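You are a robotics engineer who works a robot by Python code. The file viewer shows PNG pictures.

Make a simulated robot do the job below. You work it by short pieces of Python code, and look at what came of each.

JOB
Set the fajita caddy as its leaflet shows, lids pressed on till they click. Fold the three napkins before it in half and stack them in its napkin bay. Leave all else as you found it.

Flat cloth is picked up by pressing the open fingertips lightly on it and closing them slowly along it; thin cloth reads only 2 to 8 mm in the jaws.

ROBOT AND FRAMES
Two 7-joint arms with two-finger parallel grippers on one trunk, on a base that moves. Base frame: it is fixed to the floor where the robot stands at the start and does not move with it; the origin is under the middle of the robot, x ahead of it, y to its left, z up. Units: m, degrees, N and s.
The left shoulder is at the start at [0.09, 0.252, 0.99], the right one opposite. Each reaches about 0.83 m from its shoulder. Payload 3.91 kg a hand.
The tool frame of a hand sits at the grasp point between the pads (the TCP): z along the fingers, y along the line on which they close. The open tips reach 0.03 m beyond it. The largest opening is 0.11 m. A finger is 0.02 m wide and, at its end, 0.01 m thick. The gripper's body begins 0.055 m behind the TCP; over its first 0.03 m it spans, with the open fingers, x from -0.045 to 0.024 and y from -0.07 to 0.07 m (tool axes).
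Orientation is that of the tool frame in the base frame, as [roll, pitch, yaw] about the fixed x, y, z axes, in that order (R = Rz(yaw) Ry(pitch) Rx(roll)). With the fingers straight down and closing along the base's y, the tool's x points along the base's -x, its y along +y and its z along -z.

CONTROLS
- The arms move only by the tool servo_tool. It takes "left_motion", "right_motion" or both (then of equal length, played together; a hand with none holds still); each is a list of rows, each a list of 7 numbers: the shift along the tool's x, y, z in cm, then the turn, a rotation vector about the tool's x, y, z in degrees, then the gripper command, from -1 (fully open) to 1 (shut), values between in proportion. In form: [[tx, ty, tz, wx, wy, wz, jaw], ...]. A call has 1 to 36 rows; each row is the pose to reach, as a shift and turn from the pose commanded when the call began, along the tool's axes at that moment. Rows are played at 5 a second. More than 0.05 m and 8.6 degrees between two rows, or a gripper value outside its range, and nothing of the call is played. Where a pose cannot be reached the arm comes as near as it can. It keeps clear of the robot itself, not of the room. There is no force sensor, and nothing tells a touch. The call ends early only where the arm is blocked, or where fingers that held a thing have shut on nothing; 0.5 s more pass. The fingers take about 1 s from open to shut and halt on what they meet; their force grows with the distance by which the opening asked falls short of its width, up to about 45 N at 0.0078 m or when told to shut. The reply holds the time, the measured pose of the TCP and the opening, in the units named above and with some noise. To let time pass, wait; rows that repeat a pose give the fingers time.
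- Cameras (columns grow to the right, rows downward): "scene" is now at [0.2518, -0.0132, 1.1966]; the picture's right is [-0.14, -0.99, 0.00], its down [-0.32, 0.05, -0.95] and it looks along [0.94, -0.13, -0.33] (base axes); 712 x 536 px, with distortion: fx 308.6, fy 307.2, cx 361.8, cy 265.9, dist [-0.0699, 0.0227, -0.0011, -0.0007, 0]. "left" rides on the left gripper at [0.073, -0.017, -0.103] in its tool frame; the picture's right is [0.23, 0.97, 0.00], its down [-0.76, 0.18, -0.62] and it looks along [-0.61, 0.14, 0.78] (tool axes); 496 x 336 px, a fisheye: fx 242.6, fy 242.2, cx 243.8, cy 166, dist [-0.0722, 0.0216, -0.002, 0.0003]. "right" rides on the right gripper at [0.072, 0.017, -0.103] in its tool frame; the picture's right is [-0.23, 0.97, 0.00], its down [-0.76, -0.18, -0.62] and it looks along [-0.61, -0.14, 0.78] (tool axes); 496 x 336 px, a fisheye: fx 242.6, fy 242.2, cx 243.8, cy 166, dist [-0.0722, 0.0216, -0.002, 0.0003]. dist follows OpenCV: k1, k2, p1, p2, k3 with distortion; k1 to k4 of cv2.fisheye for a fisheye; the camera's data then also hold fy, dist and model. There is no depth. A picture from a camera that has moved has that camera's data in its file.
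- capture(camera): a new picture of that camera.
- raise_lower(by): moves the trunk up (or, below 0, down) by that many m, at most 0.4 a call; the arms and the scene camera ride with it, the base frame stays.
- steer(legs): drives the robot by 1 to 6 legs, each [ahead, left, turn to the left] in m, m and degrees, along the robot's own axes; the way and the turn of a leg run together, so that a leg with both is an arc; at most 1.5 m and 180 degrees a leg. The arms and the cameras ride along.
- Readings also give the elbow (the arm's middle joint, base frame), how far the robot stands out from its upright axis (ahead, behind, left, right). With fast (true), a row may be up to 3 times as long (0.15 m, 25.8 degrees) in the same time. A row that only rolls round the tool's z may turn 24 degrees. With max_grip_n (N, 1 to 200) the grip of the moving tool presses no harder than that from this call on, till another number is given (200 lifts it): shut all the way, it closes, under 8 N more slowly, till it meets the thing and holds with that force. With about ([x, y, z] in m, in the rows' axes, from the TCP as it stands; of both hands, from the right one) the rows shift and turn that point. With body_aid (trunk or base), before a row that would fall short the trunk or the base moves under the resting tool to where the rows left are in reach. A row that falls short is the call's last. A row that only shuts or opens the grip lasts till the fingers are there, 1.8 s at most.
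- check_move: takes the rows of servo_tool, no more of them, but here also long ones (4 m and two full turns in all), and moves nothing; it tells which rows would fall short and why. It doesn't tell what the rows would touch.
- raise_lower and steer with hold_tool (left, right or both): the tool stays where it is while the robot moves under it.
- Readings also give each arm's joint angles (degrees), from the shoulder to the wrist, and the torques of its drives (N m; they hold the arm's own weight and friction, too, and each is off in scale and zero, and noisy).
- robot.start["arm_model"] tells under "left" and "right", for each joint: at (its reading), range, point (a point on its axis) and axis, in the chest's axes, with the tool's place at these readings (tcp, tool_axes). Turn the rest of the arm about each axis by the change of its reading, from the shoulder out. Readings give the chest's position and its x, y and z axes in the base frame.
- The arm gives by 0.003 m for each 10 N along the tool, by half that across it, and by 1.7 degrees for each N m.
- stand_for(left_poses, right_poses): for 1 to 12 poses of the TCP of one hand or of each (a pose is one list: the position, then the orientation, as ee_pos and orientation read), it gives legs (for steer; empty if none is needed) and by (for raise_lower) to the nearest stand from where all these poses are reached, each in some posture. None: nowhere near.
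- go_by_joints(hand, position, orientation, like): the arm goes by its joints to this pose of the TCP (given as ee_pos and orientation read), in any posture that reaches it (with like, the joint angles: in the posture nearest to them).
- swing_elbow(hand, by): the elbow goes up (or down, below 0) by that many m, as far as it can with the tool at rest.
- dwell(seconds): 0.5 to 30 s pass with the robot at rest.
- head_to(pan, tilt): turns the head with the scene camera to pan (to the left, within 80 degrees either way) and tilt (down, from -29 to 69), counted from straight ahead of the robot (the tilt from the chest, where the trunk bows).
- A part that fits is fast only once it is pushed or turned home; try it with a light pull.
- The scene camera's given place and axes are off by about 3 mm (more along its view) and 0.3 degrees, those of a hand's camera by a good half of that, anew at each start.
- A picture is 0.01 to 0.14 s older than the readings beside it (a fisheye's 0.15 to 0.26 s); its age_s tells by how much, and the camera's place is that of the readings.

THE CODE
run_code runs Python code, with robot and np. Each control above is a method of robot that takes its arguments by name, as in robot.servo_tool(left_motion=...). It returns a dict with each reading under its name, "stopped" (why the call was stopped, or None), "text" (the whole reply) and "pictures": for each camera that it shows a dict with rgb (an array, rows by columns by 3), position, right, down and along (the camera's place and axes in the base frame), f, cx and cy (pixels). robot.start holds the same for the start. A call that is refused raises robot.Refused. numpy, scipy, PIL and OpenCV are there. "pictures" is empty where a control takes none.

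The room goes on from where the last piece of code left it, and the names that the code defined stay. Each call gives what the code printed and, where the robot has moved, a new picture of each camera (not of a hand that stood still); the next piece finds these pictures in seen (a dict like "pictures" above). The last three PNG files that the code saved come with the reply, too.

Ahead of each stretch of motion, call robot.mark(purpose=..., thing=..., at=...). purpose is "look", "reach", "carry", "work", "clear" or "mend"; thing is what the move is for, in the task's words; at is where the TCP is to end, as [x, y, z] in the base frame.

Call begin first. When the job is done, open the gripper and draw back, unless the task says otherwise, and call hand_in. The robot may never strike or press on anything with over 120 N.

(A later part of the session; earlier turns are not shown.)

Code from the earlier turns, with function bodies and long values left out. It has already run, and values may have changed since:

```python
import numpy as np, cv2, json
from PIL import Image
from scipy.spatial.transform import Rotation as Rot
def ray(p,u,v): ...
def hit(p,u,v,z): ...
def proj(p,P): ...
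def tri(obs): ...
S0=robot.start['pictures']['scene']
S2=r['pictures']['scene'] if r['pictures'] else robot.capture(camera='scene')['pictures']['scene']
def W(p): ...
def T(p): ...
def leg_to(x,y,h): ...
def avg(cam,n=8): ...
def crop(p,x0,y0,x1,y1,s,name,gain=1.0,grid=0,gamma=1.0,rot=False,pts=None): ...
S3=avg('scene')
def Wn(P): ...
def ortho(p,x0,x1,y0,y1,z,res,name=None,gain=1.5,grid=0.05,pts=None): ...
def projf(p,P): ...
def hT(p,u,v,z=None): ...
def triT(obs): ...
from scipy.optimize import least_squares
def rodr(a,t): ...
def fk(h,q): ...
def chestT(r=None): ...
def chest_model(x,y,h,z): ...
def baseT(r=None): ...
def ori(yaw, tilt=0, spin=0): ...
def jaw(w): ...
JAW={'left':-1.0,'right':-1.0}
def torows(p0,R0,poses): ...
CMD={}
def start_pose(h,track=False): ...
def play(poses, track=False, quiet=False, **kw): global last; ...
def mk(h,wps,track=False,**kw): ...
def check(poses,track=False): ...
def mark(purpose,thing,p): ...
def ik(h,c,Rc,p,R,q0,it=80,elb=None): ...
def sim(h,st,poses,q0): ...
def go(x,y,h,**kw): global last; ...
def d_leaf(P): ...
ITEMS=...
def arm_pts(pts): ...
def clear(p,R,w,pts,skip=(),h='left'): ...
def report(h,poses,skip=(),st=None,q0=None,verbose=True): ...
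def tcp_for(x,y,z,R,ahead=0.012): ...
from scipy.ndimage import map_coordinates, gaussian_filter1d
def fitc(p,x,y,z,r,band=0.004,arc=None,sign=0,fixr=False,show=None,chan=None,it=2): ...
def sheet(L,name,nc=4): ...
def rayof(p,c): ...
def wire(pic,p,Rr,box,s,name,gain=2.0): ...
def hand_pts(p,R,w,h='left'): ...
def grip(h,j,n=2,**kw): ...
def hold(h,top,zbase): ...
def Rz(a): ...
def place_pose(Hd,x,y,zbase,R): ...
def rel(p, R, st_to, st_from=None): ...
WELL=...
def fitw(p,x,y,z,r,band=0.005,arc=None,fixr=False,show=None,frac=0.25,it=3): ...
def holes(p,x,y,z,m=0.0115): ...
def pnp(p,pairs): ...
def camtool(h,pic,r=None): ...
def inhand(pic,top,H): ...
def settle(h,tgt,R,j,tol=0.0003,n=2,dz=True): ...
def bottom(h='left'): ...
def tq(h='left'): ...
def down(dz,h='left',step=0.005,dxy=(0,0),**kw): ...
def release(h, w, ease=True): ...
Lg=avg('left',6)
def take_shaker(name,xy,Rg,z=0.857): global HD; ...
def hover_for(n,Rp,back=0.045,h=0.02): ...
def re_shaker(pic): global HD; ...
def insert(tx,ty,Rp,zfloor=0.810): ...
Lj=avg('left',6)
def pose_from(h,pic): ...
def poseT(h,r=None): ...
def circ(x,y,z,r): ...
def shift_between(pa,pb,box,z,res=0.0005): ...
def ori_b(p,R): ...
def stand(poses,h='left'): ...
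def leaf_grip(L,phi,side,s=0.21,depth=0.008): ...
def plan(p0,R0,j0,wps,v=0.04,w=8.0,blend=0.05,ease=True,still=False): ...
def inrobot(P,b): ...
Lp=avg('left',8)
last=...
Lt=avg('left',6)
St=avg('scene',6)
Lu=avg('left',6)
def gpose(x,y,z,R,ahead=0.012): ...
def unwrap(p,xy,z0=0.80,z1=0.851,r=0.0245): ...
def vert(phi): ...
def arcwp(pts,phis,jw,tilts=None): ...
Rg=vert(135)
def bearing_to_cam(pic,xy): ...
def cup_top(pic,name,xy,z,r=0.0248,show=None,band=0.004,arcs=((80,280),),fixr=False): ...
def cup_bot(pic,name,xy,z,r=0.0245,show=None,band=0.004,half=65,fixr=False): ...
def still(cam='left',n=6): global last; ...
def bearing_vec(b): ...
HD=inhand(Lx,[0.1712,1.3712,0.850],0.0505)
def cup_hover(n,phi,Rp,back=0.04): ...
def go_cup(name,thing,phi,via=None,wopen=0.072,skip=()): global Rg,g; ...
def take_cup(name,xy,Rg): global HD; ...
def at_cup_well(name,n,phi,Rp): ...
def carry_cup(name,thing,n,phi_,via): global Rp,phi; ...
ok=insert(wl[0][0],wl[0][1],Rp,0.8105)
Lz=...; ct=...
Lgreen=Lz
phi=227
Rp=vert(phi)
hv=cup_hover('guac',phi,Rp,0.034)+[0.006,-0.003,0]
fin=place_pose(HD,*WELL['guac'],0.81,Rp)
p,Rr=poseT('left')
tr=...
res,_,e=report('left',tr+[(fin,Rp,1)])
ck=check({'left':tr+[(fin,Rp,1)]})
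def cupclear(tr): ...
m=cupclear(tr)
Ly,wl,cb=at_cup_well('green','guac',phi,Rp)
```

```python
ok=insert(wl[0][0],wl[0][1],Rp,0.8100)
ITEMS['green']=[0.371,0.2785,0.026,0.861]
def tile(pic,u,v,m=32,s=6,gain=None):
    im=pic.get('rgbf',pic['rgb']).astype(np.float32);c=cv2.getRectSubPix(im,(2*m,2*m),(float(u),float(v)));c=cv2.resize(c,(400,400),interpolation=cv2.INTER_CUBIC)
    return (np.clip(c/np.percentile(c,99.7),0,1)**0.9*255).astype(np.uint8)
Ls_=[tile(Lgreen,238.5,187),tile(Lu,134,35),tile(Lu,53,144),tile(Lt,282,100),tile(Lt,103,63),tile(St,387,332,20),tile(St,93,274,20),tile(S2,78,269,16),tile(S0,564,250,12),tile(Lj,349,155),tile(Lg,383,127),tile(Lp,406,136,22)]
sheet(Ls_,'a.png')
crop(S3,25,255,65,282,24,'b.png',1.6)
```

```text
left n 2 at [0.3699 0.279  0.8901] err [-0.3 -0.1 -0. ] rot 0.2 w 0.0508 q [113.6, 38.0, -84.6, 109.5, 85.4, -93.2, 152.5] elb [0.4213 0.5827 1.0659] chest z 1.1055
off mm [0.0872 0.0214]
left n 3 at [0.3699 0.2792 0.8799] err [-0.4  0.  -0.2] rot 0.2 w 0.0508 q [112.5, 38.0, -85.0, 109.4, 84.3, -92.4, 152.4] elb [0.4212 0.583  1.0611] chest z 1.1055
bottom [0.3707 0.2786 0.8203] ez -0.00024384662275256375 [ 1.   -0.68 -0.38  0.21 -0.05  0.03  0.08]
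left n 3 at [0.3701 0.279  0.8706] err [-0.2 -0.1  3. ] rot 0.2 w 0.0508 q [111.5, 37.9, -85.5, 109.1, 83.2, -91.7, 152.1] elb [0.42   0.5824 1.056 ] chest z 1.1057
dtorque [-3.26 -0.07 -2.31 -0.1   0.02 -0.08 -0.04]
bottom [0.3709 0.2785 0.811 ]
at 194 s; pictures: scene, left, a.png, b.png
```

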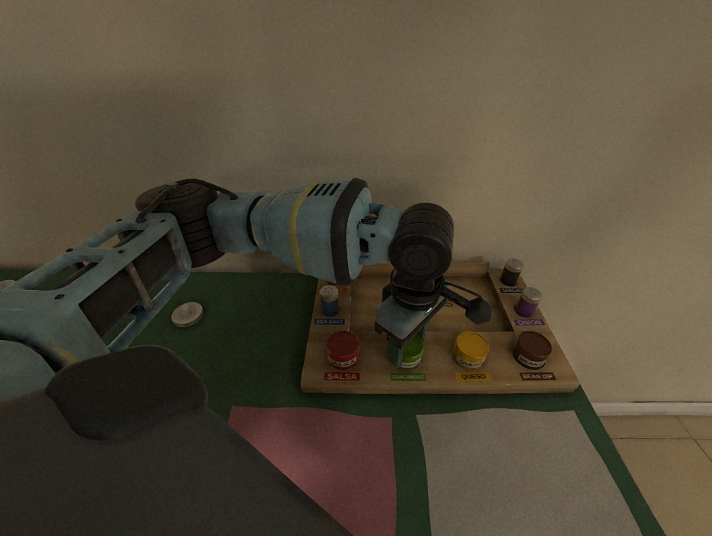

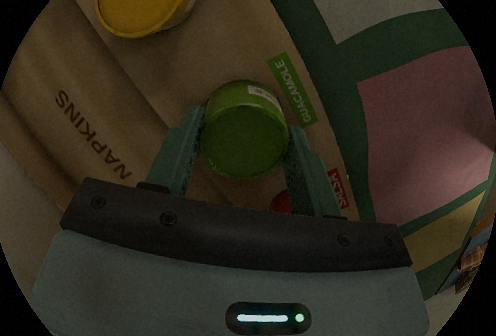

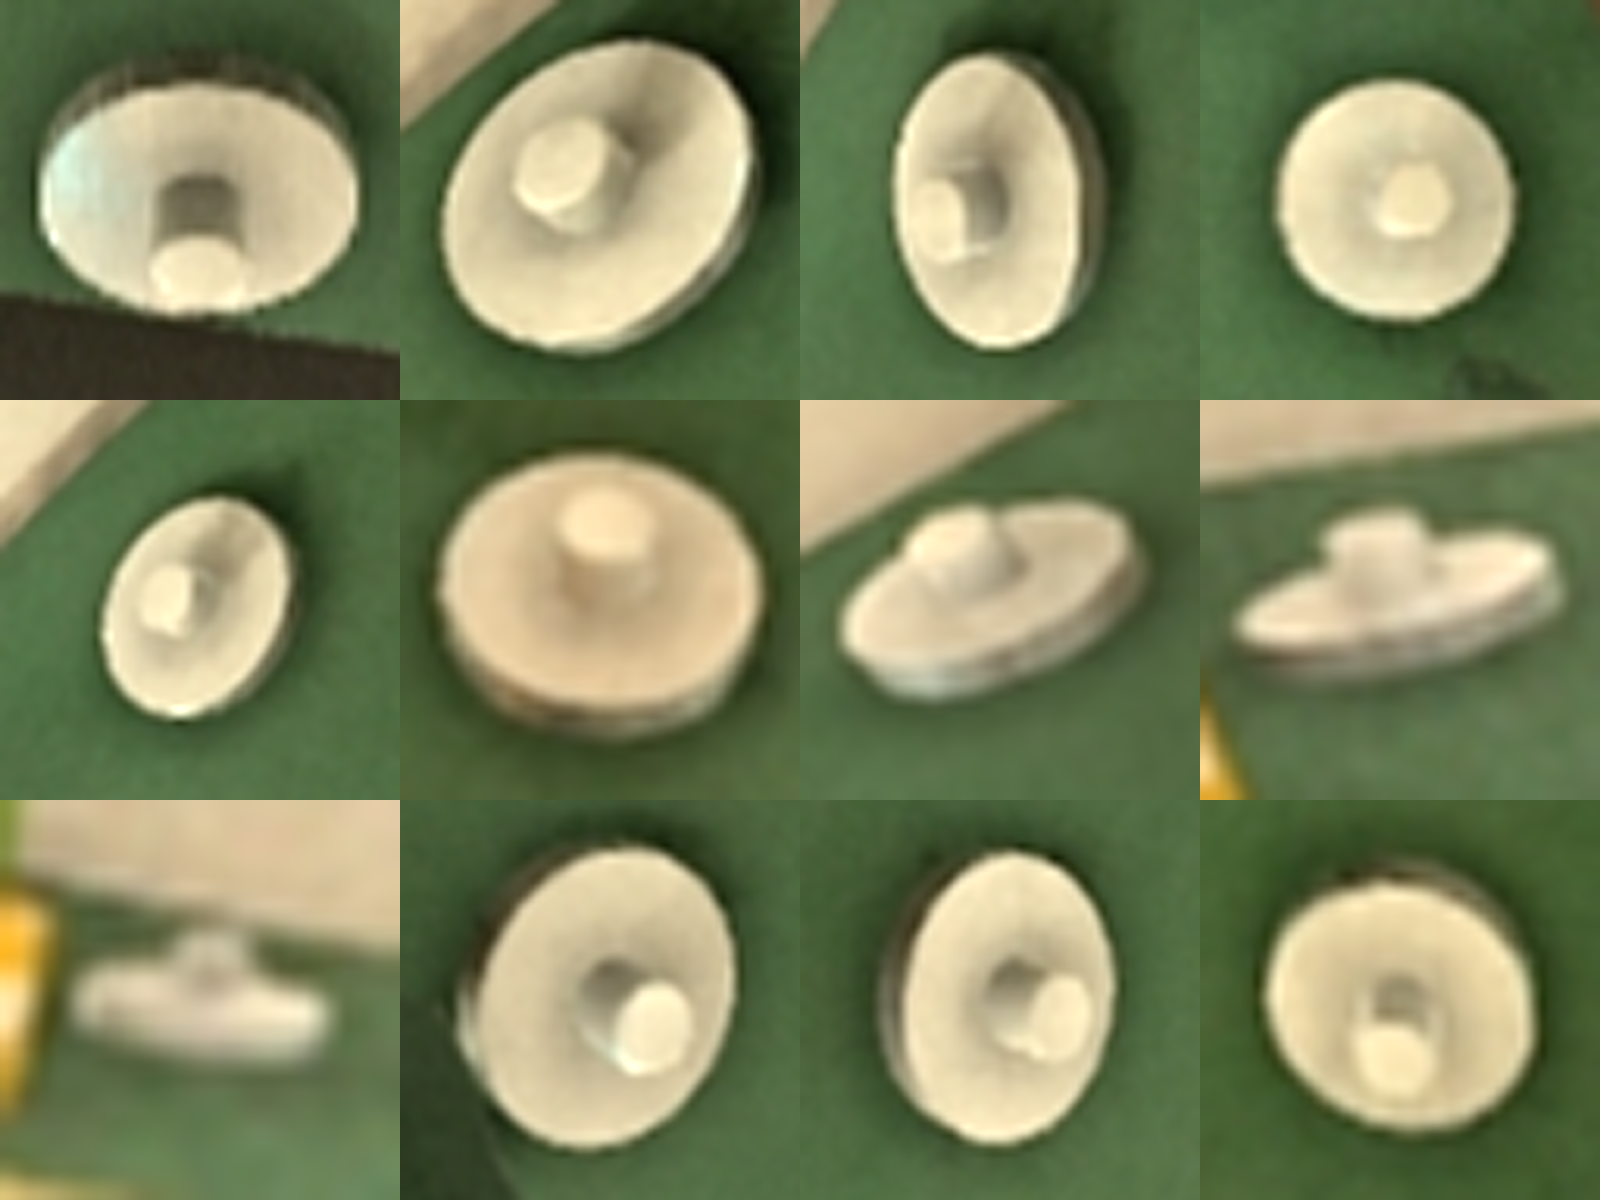

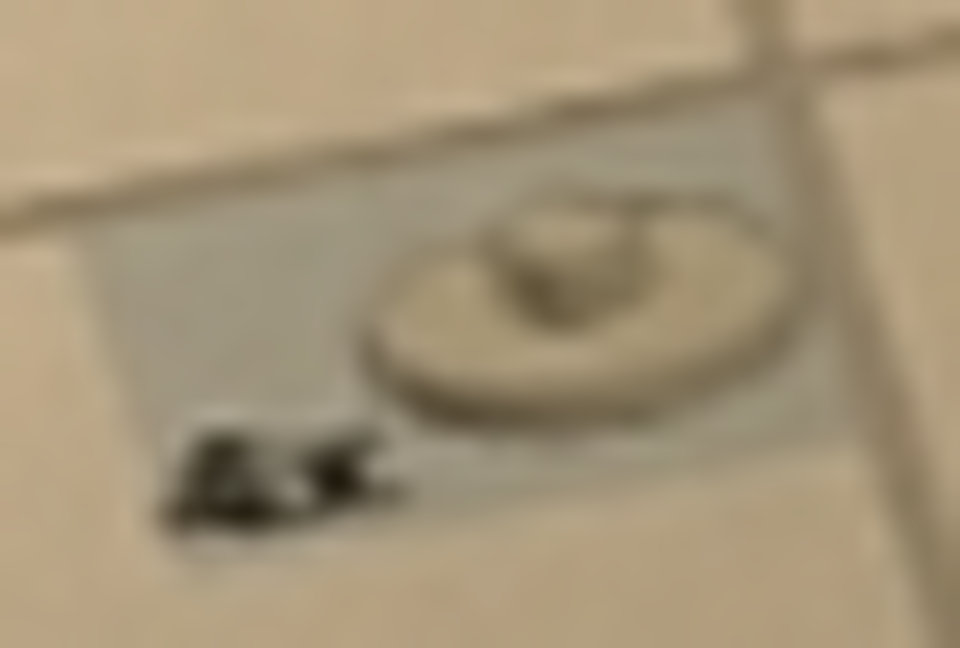

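```python
def lid_disc(pic,xy,z,r=0.029,show=None,band=0.005,arcs=None,fixr=False):
    b=bearing_to_cam(pic,xy)
    return fitc(pic,xy[0],xy[1],z,r,band=band,arc=None if arcs is None else [(b+a0,b+a1) for a0,a1 in arcs],sign=-1,chan=[1,0.3,1],show=show,it=3,fixr=fixr)
for z in (0.805,0.809,0.813):
    print(z,[ (np.round(f[0][:2],4).tolist(),round(f[1],4)) for f in (lid_disc(P_,hT(P_,*uv,z),z,arcs=a) for P_,uv,a in ((Lgreen,(238.5,187),((-120,120),)),(Lj,(350,154),None),(Lg,(384,127),None)))])
print('knob top',triT([(Lgreen,238.5,199),(Lj,357.5,159),(Lg,392,130)]))
LID=dict(lid1=np.array([0.468,0.706]),lid2=np.array([0.54,1.168]),lid3=np.array([0.514,1.41]),lid4=np.array([0.349,1.39]))
Rg=vert(200);g=np.r_[LID['lid1'],0.842];p0=poseT('left')[0];Rc=CMD['left'][1]
tr=plan(np.r_[CMD['left'][0][:2],p0[2]],Rc,jaw(.072),[(p0+[0,0,0.075],Rc,jaw(.072)),(np.array([0.42,0.52,0.96]),vert(212),jaw(.05)),(g+[0,-0.02,0.075],Rg,jaw(.04)),(g+[0,0,0.04],Rg,jaw(.04))],v=0.046,blend=0.03)
res,q,e=report('left',tr+[(g,Rg,jaw(.04))],skip=('lid1','green'));ck=check({'left':tr+[(g,Rg,jaw(.04))]},True);print(ck)
assert ok and ck.startswith('every') and res['item'][0]>0.012
mark('clear','guacamole cup',p0+[0,0,0.075]);release('left',0.072)
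mark('reach','lid',g);play({'left':tr},track=True)
L1=still();sh=[]
d1=lid_disc(L1,LID['lid1'],0.809,show=sh,band=0.008);print(d1)
sheet(sh,'b.png');crop(L1,170,20,330,180,6,'a.png',2.0,10)
```

```text
0.805 [([0.4774, 0.7033], 0.0297), ([0.4724, 0.7123], 0.029), ([0.4757, 0.706], 0.0294)]
0.809 [([0.4789, 0.7068], 0.0291), ([0.4711, 0.7147], 0.0285), ([0.4733, 0.7082], 0.0289)]
0.813 [([0.4805, 0.7103], 0.0285), ([0.4699, 0.7171], 0.028), ([0.4709, 0.7105], 0.0284)]
knob top (array([0.4759, 0.7054, 0.8183]), array([0.0046, 0.0052, 0.0006]))
{'leafH': (0.884, 13), 'leafA': (0.631, 12), 'wall': (0.123, 11), 'item': (0.047, 0, 'yellow')} ikerr 0.0 q [107. 104. -91. 113.  87. -76.  64.] elb [0.233 0.892 1.107]
every row is in reach
left n 13 at [0.468  0.7064 0.882 ] err [0.  0.4 0. ] rot 0.2 w 0.0397 q [109.4, 105.9, -85.6, 115.0, 90.1, -83.2, 63.6] elb [0.2243 0.8956 1.108 ] chest z 1.1039
(array([0.4776, 0.7042, 0.809 ]), 0.028925748249610507, 0.18)
at 198 s; pictures: scene, left, b.png, a.png
```

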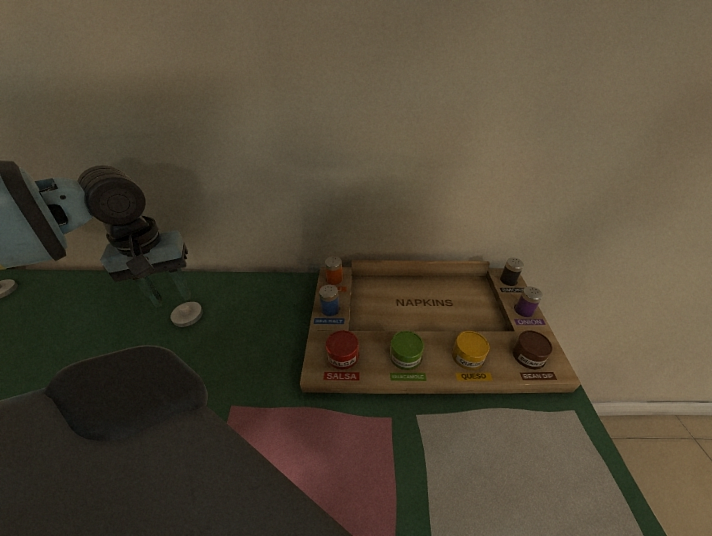

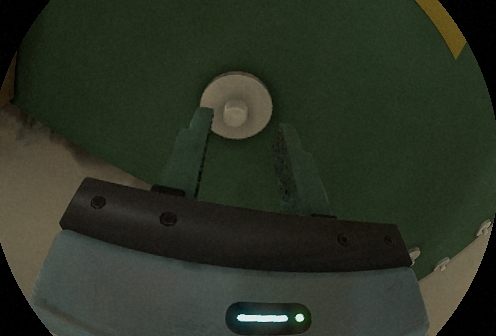

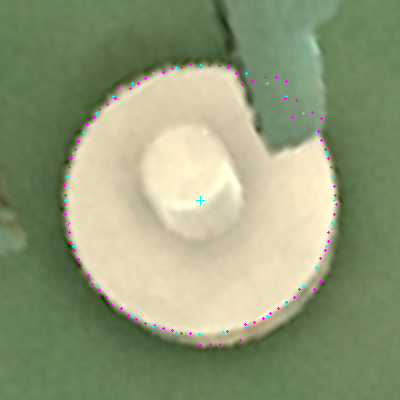

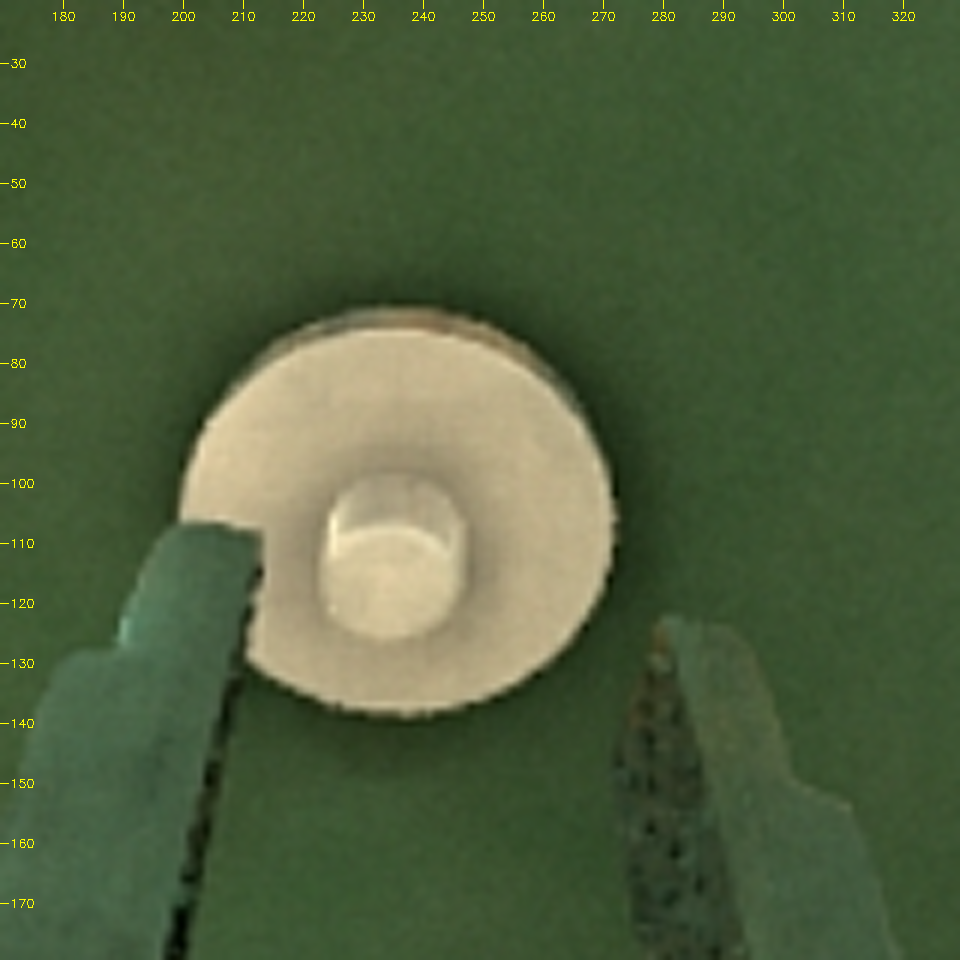

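```python
xy=hT(*rayof(L1,d1[0]),0.808)[:2];print(xy)
g=gpose(*xy,0.8405,Rg,0)-Rg[:,1]*0.0006
mark('reach','lid',g)
play({'left':mk('left',[(g+[0,0,0.012],Rg,jaw(.036)),(g,Rg,jaw(.03))],v=0.025,blend=0.005)+[(g,Rg,1.0)]},max_grip_n=45)
L2=avg('left',6);sh=[]
for z in (0.805,0.808,0.811):
    d2=lid_disc(L2,xy,z,show=sh,arcs=((-50,50),(140,220)));print(d2,lid_disc(L1,hT(*rayof(L1,d1[0]),z),z)[:2])
sheet(sh,'b.png');crop(L2,170,40,330,200,6,'a.png',2.0,10)
```

```text
[0.478  0.7044]
left n 3 at [0.4776 0.705  0.84  ] err [-0.3  0.  -0.5] rot 0.1 w 0.0161 q [109.5, 103.0, -92.9, 111.8, 87.3, -76.8, 63.5] elb [0.2389 0.8886 1.1021] chest z 1.1049
(array([0.4782, 0.7049, 0.805 ]), 0.031071077122254, 0.32) (array([0.4793, 0.7051, 0.805 ]), 0.029568940585122716)
(array([0.4768, 0.704 , 0.808 ]), 0.030396523724345616, 0.33) (array([0.4781, 0.7045, 0.808 ]), 0.02906927445539979)
(array([0.4754, 0.7032, 0.811 ]), 0.02973125725944823, 0.32) (array([0.4769, 0.7038, 0.811 ]), 0.028582246168191425)
at 199 s; pictures: scene, left, b.png, a.png
```

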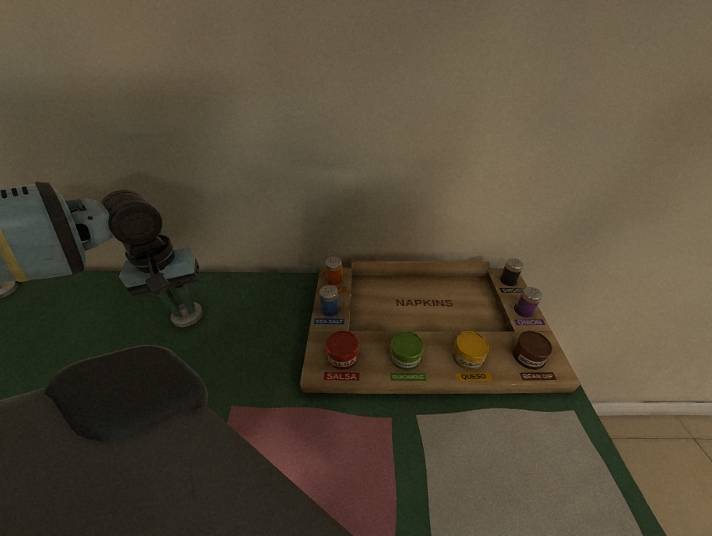

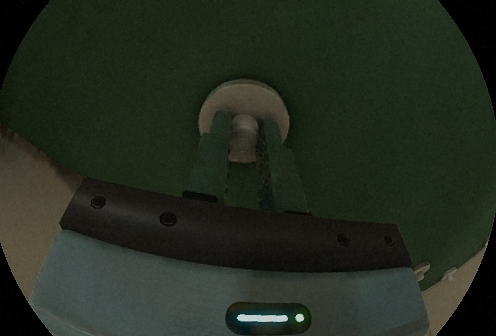

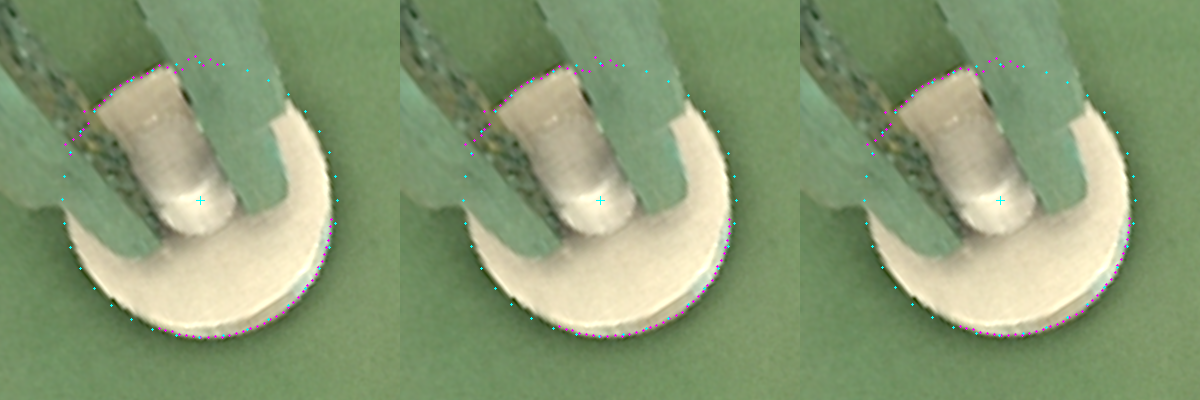

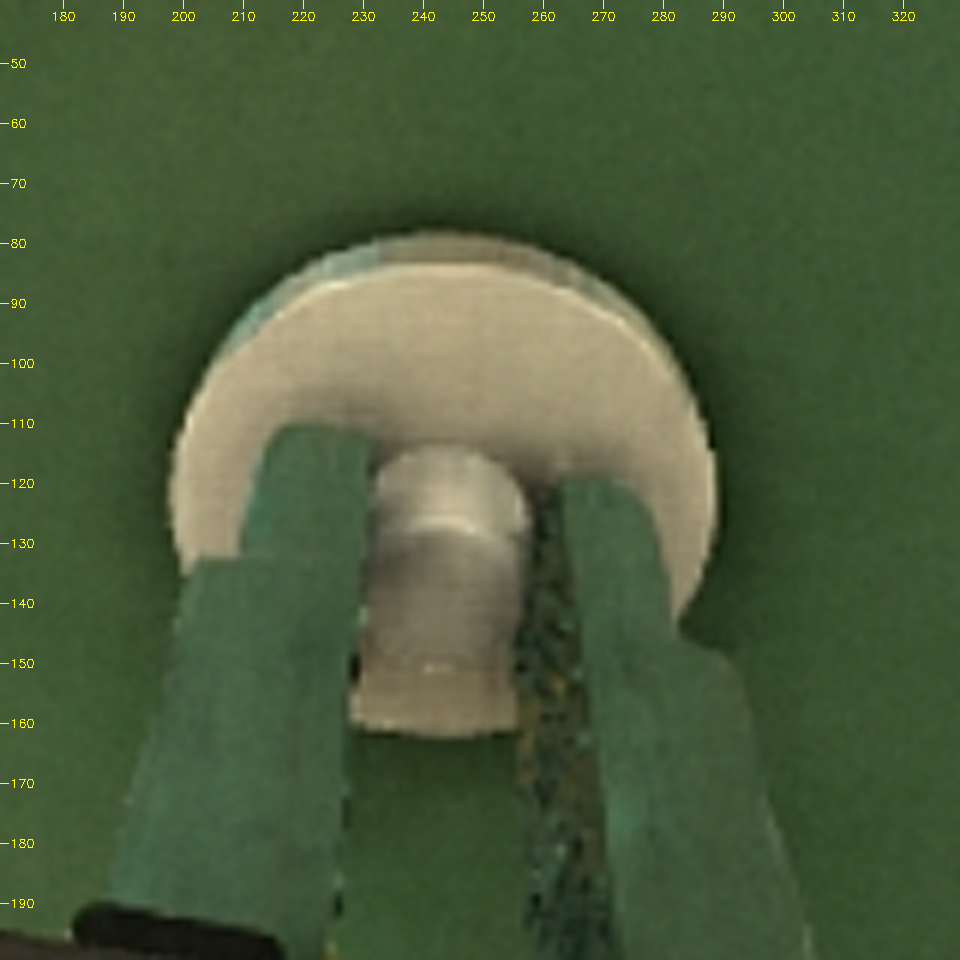

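```python
def fit_inner(p,x,y,z,r,arcs,band=0.004,fixr=False,show=None,frac=0.3,outer=False,chan=(1,0.3,1)):
    im=p.get('rgbf',p['rgb']).astype(np.float32)@np.array(chan,np.float32);b=bearing_to_cam(p,[x,y])
    th=np.radians(b+np.concatenate([np.arange(a0,a1,2.5) for a0,a1 in arcs]))
    for k in range(3):
        rr=r+np.linspace(-band,band,61)
        P=np.stack([x+np.outer(np.cos(th),rr),y+np.outer(np.sin(th),rr),np.full((len(th),len(rr)),z)],-1)
        uv=projf(p,Wn(P.reshape(-1,3)))
        V=map_coordinates(im,[uv[:,1],uv[:,0]],order=3,mode='nearest').reshape(len(th),len(rr))
        g_=-gaussian_filter1d(V,1.5,axis=1,order=1);E=[]
        for a in range(len(th)):
            gg=g_[a];pk=[i for i in range(2,59) if gg[i]>=gg[i-1] and gg[i]>gg[i+1] and gg[i]>frac*gg.max()]
            if pk: E.append(P[a,pk[-1 if outer else 0],:2])
        E=np.array(E)
        s=least_squares(lambda a:(np.linalg.norm(E-a[:2],axis=1)-(r if fixr else a[2])),[x,y,r],loss='cauchy',f_scale=0.0003);x,y=s.x[:2]
        if not fixr: r=s.x[2]
        band=max(band*0.7,0.002)
    res=np.abs(np.linalg.norm(E-[x,y],axis=1)-r)
    if show is not None:
        m=r+0.012;raw,xs,ys=ortho(p,x-m,x+m,y-m,y+m,z,2*m/400,None,grid=0)
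        v=np.ascontiguousarray((np.clip(raw/np.percentile(raw,99.5),0,1)*255).astype(np.uint8)[:400,:400]);k=400/(2*m)
        for e in E: cv2.circle(v,(int((y+m-e[1])*k),int((x+m-e[0])*k)),1,(255,0,255),-1)
        for t in np.radians(np.arange(0,360,10)): cv2.circle(v,(int((m-r*np.sin(t))*k),int((m-r*np.cos(t))*k)),1,(0,255,255),-1)
        show.append(v)
    return np.array([x,y,z]),float(r),round(float(np.median(res))*1000,2)
sh=[];ARC_IN=((-100,110),(165,195))
for z in (0.805,0.808,0.811):
    a=fit_inner(L1,*hT(*rayof(L1,d1[0]),z)[:2],z,0.029,((-180,60),(140,180)),show=sh if z==0.808 else None);b_=fit_inner(L2,*(xy+(0.808-z)*0.5*np.array([0.85,0.53])),z,0.029,ARC_IN,show=sh if z==0.808 else None);print(a,b_)
print('skirt',fit_inner(L2,*xy,0.800,0.029,((-70,70),),outer=True,show=sh,fixr=True),fit_inner(L1,*xy,0.800,0.029,((-60,60),),outer=True,show=sh,fixr=True,frac=0.15))
sheet(sh,'b.png')
```

```text
(array([0.4793, 0.7052, 0.805 ]), 0.02951279475622553, 0.14) (array([0.4794, 0.7058, 0.805 ]), 0.029803397327987726, 0.19)
(array([0.4781, 0.7045, 0.808 ]), 0.02902285430482181, 0.14) (array([0.478 , 0.7049, 0.808 ]), 0.029151801694962225, 0.19)
(array([0.4768, 0.7038, 0.811 ]), 0.028532787834701426, 0.14) (array([0.4766, 0.704 , 0.811 ]), 0.028506935855079837, 0.17)
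skirt (array([0.4774, 0.7047, 0.8   ]), 0.029, 0.07) (array([0.4776, 0.7041, 0.8   ]), 0.029, 0.08)
at 199 s; pictures: b.png
```

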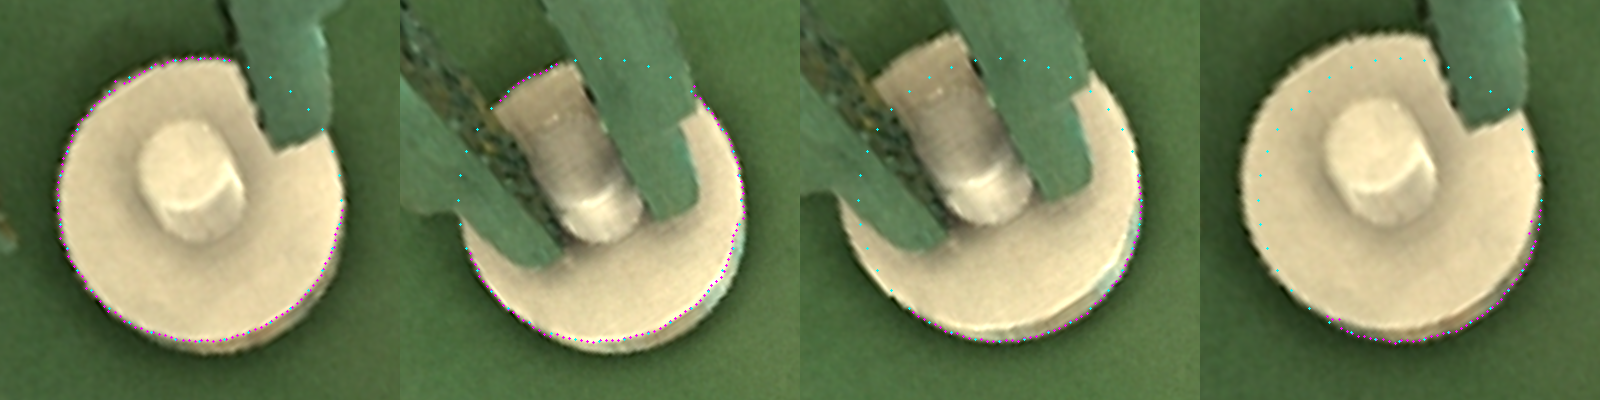

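```python
HD=inhand(L2,[0.4778,0.7048,0.8085],0.009);print(HD);ITEMS.pop('lid1')
CT=dict(brown=[0.370,0.071,0.862],yellow=[0.3705,0.1748,0.8605],green=[0.3708,0.2785,0.8612],red=[0.3732,0.3825,0.8607])
phi=200;Rp=vert(phi)
hv=place_pose(HD,*(np.array(CT['brown'][:2])-0.04*bearing_vec(phi+13)),0.887,Rp);fin=place_pose(HD,*CT['brown'][:2],0.855,Rp);p,Rr=poseT('left')
tr=mk('left',[(p+[-0.005,-0.005,0.105],Rg,1),(np.array([0.40,0.45,0.958]),Rp,1),(hv+[0,0.06,0.025],Rp,1),(hv,Rp,1)],v=0.046,blend=0.03)
res,_,e=report('left',tr);ck=check({'left':tr+[(fin,Rp,1)]});m=cupclear(tr);print(ck,m)
assert ck.startswith('every') and m[0]>0.015
mark('carry','lid',fin);play({'left':tr})
L3_=still(n=8);sh=[]
c1=fitc(L3_,*CT['brown'],0.0255,band=0.003,show=sh);print(c1)
bt=bottom();d3=fit_inner(L3_,*bt[:2],bt[2]+0.009,0.0289,ARC_IN,show=sh);print(bt,d3)
sheet(sh,'b.png');crop(L3_,170,0,330,170,6,'a.png',2.2,10)
```

```text
{'top': array([-0.0002, -0.0003,  0.0315]), 'H': 0.009}
{'leafH': (0.897, 0), 'leafA': (0.633, 1), 'wall': (0.115, 0), 'item': (0.037, 16, 'brown')} ikerr 0.0002 q [120.   4. -84.  58.  86. -95. 108.] elb [0.362 0.398 1.094]
every row is in reach (np.float64(0.025999999999999912), 'brown')
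left n 17 at [0.4024 0.0925 0.9257] err [-0.9 -0.5 -1.8] rot 0.2 w 0.0161 q [118.8, 4.1, -83.0, 58.2, 85.1, -95.4, 108.3] elb [0.3617 0.3965 1.09  ] chest z 1.1047
(array([0.3694, 0.0702, 0.862 ]), 0.025716765303372205, 0.51)
[0.4027 0.0925 0.8851] (array([0.4005, 0.0909, 0.8941]), 0.029064230670305127, 0.35)
at 204 s; pictures: scene, left, b.png, a.png
```

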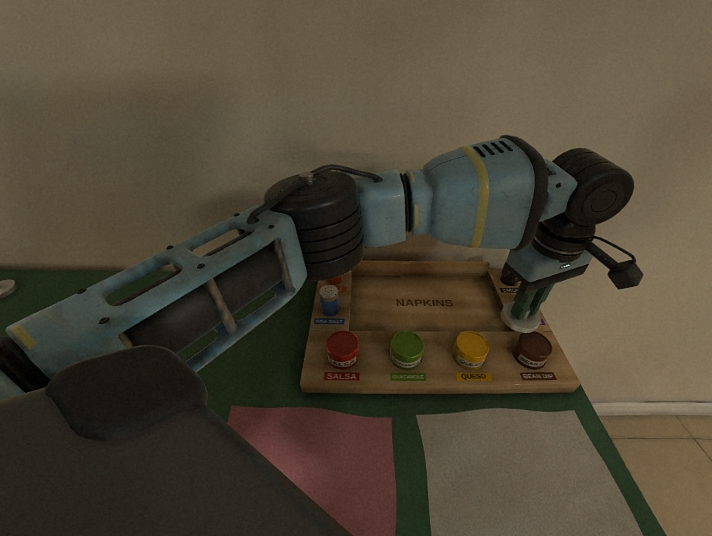

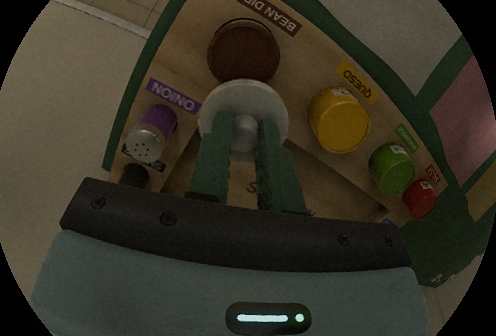

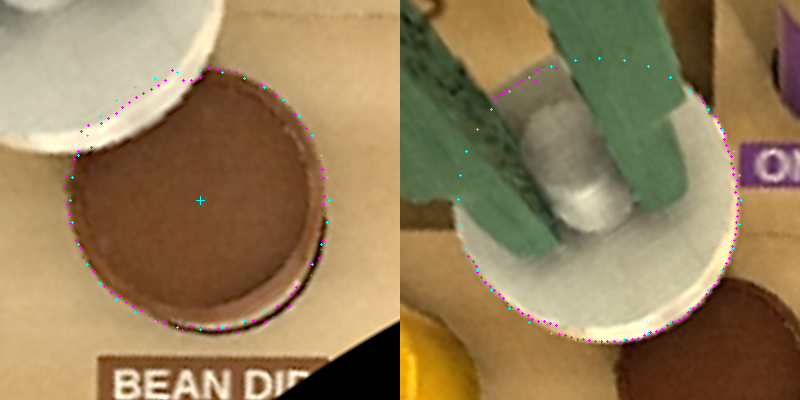

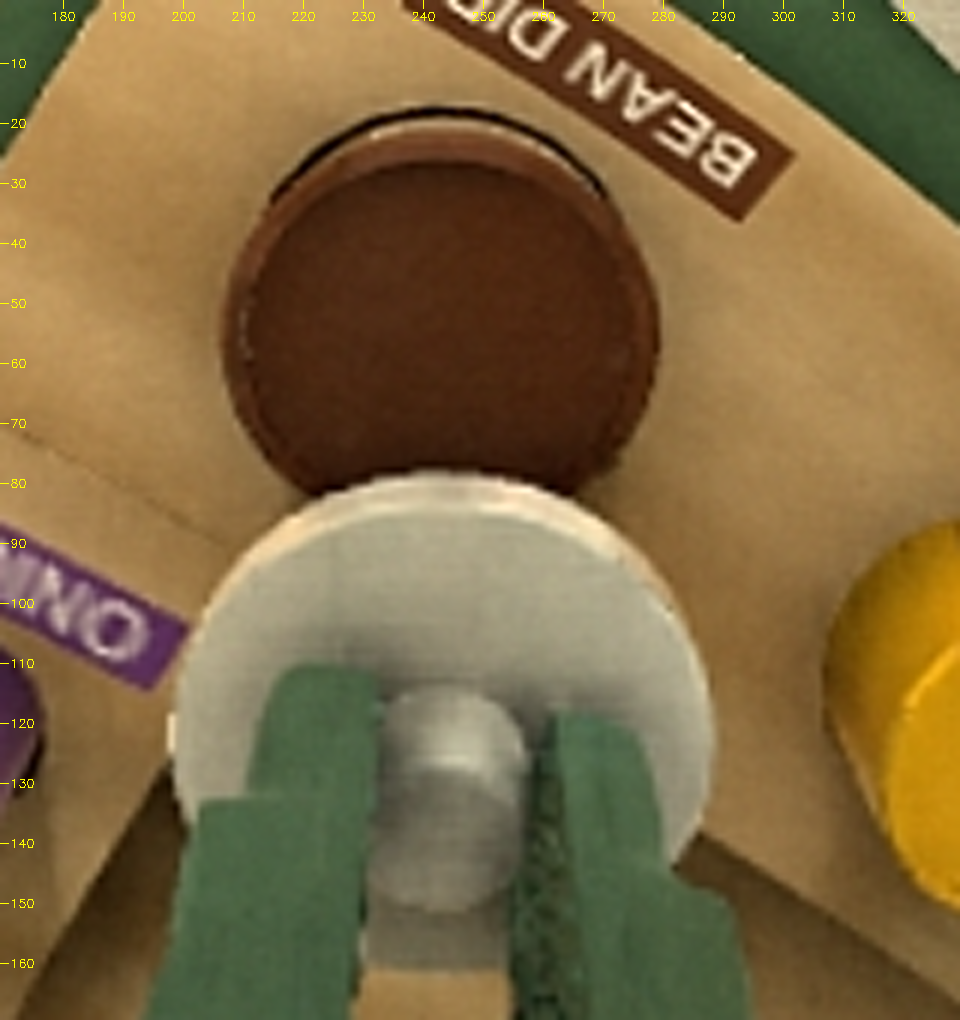

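```python
b=bearing_to_cam(L3_,CT['brown'])
c2=fitw(L3_,*CT['brown'],0.0255,band=0.003,arc=[(b+70,b+135),(b-135,b-70)],fixr=True,frac=0.5);print(c2)
tx,ty=(np.array(CT['brown'][:2])+c2[0][:2])/2
def lid_over(tx,ty,zc,Rp):
    a=place_pose(HD,tx,ty,zc+0.004,Rp)
    play({'left':mk('left',[(a+[0,0,0.008],Rp,1),(a,Rp,1)],v=0.025,blend=0.008)})
    e=np.array([tx,ty])-bottom()[:2];print('off mm',e*1000)
    pc,Rc=CMD['left'];CMD['left']=(pc,Rc);return e
def push(dzs,dxy=(0,0)):
    pc,Rc=CMD['left'];pc=pc+np.r_[dxy,0]
    play({'left':[(pc-[0,0,d],Rc,JAW['left']) for d in dzs]},track=True,quiet=True)
    p,Rr=poseT('left');print('lid bottom',bottom(),'give mm',np.round((p-CMD['left'][0])*1000,1),'rot',np.round(Rot.from_matrix(Rr@Rc.T).as_rotvec(degrees=True),1),'tq',tq()[:4],'w',last['left_gripper_width'])
mark('work','lid',place_pose(HD,tx,ty,0.855,Rp))
e=lid_over(tx,ty,0.862,Rp);print(tq())
push([0.002,0.006,0.010],e*0.8)
La_=avg('left',4);Sa_=avg('scene',6)
crop(La_,170,40,330,200,5,'a.png',2.2,10);crop(Sa_,490,290,580,385,9,'b.png',2.0,10)
```

```text
(array([0.3703, 0.071 , 0.862 ]), 0.0255, 0.09)
left n 2 at [0.3704 0.0709 0.9063] err [ 0.5 -0.3 -0.2] rot 0.2 w 0.0161 q [117.7, 0.1, -85.0, 57.3, 85.2, -93.0, 111.6] elb [0.3467 0.3782 1.084 ] chest z 1.1052
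off mm [-0.5644  0.2721]
[21.01 -0.02  6.14  1.1   0.01 -0.07 -0.14]
lid bottom [0.3701 0.0711 0.8573] give mm [ 0.3 -0.2  1.3] rot [ 0.1 -0.1  0.1] tq [19.77 -0.26  5.18  0.77] w 0.0161
at 206 s; pictures: scene, left, a.png, b.png
```

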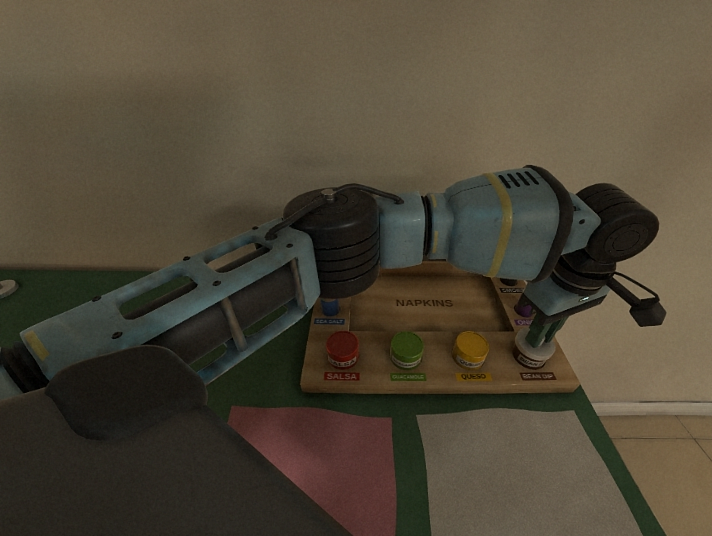

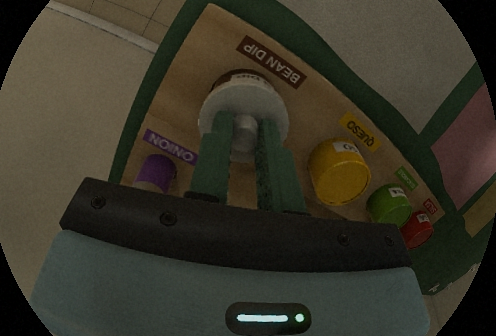

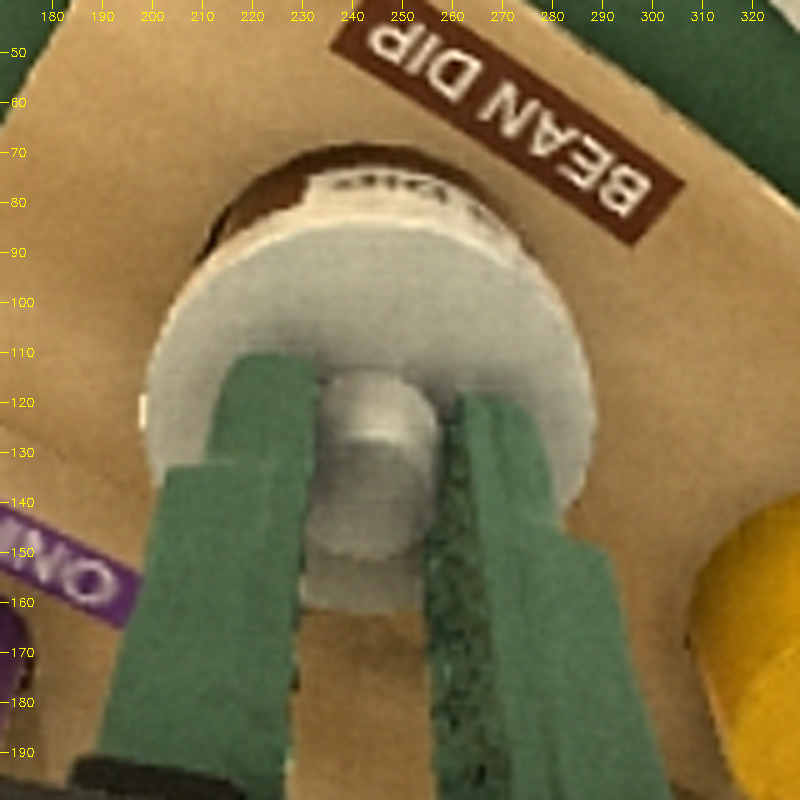

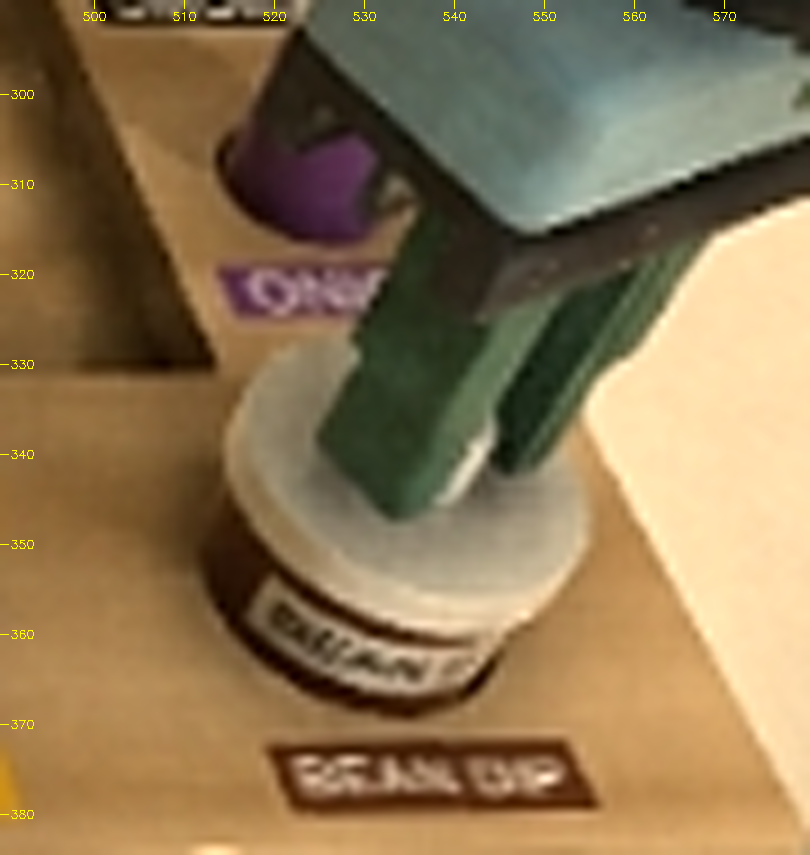

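```python
push([0.002,0.004])
push([0.002,0.004])
```

```text
lid bottom [0.37   0.0711 0.8569] give mm [ 0.1 -0.1  4.9] rot [ 0.  -0.3  0.1] tq [15.4  -1.16  4.27  1.04] w 0.0161
lid bottom [0.3698 0.071  0.8559] give mm [-0.2 -0.2  7.9] rot [-0.  -0.4  0.1] tq [12.47 -1.14  2.42  1.12] w 0.0161
at 207 s; pictures: scene
```

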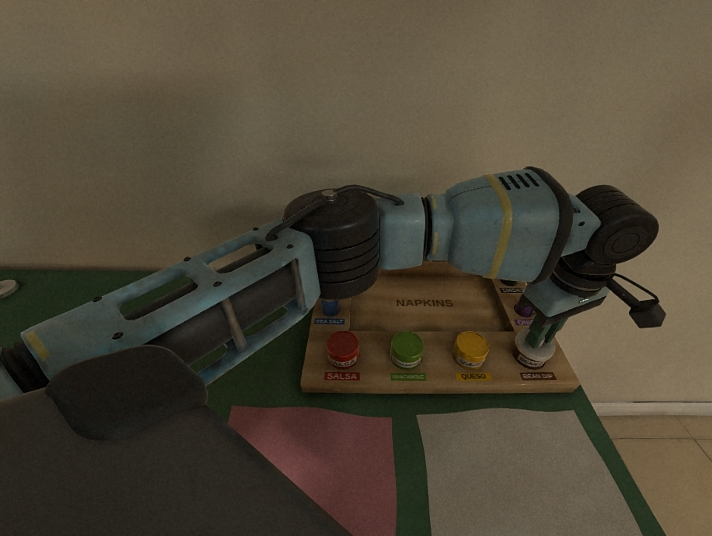

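```python
push([0.002,0.004])
push([0.002,0.004])
La_=avg('left',4);Sb_=avg('scene',6)
crop(La_,170,40,330,200,5,'a.png',2.2,10);crop(Sb_,490,290,580,385,9,'b.png',2.0,10)
```

```text
lid bottom [0.3699 0.071  0.8559] give mm [-0.1 -0.2 11.9] rot [-0.  -0.4  0.1] tq [ 8.13 -0.52  0.89  0.08] w 0.0161
lid bottom [0.3698 0.071  0.8559] give mm [-0.2 -0.2 15.9] rot [-0.1 -0.4  0.1] tq [ 4.01 -1.18 -1.11  0.09] w 0.0161
at 208 s; pictures: scene, a.png, b.png
```

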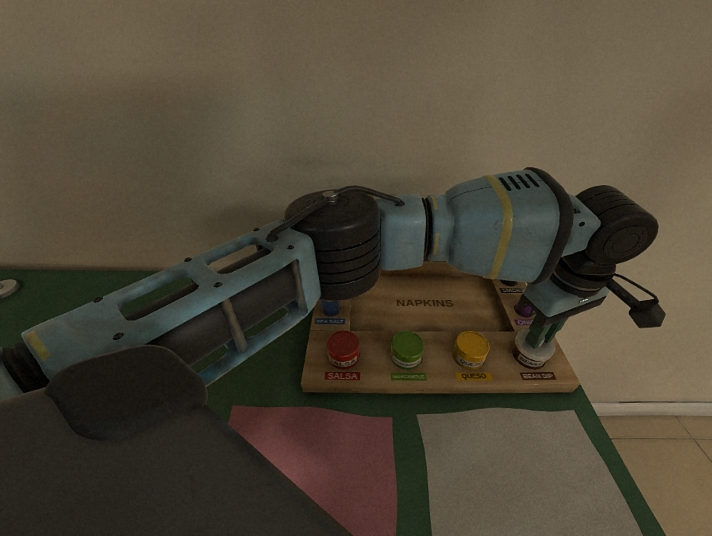

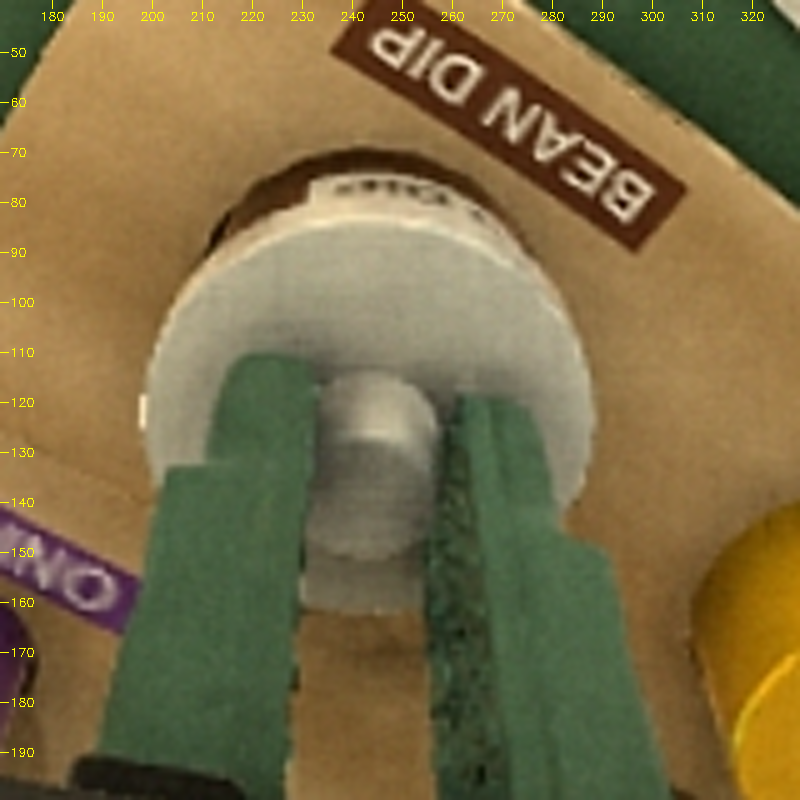

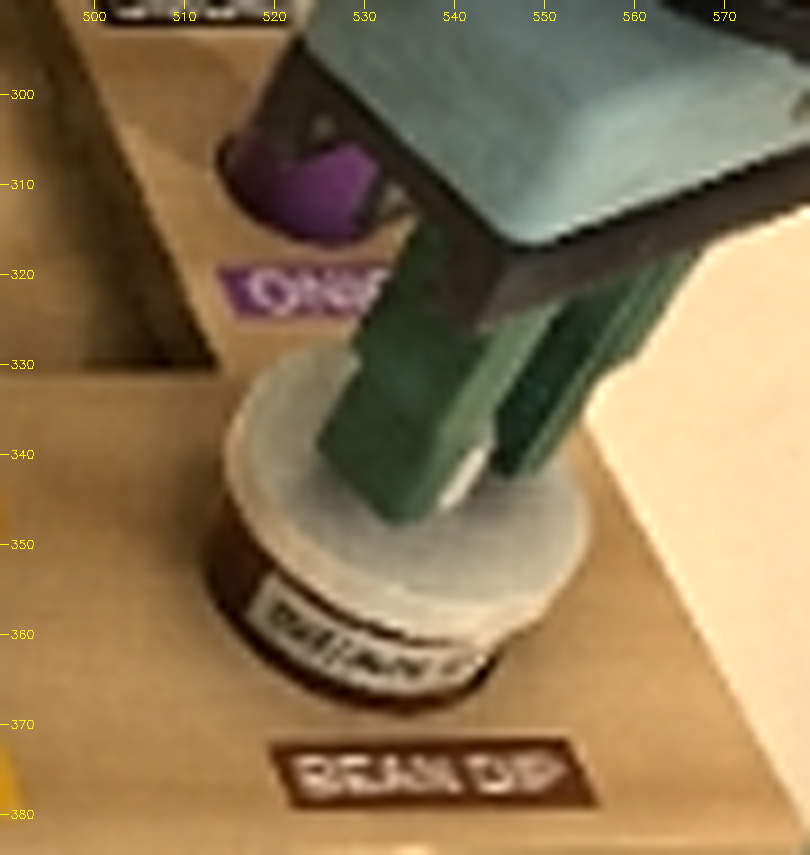

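```python
def pull_test(h=0.005):
    p,Rr=poseT('left');pc,Rc=CMD['left'];z0=p[2]
    A=avg('left',4);SA=avg('scene',4)
    play({'left':[(np.r_[pc[:2],z0],Rc,1),(np.r_[pc[:2],z0+h],Rc,1),(np.r_[pc[:2],z0+h],Rc,1),(np.r_[pc[:2],z0+h],Rc,1)]},track=True)
    print('lid bottom',bottom(),tq()[:4]);B=avg('left',4);SB=avg('scene',4)
    u,v=projf(SA,W(bottom()))[0];uh,vh=projf(A,W(bottom()-[0,0,0.01]))[0]
    sheet([tile(A,uh,vh-15,55),tile(B,uh,vh-15,55),tile(SA,u,v,32),tile(SB,u,v,32)],'a.png');return z0
z0=pull_test()
```

```text
left n 4 at [0.37   0.0709 0.9013] err [ 0.5 -0.5 -0.1] rot 0.2 w 0.0161 q [116.8, 0.1, -84.5, 57.5, 84.2, -93.0, 111.6] elb [0.3469 0.3783 1.079 ] chest z 1.1049
lid bottom [0.3703 0.0708 0.8608] [22.   -1.43  7.07  0.41]
at 209 s; pictures: scene, left, a.png
```

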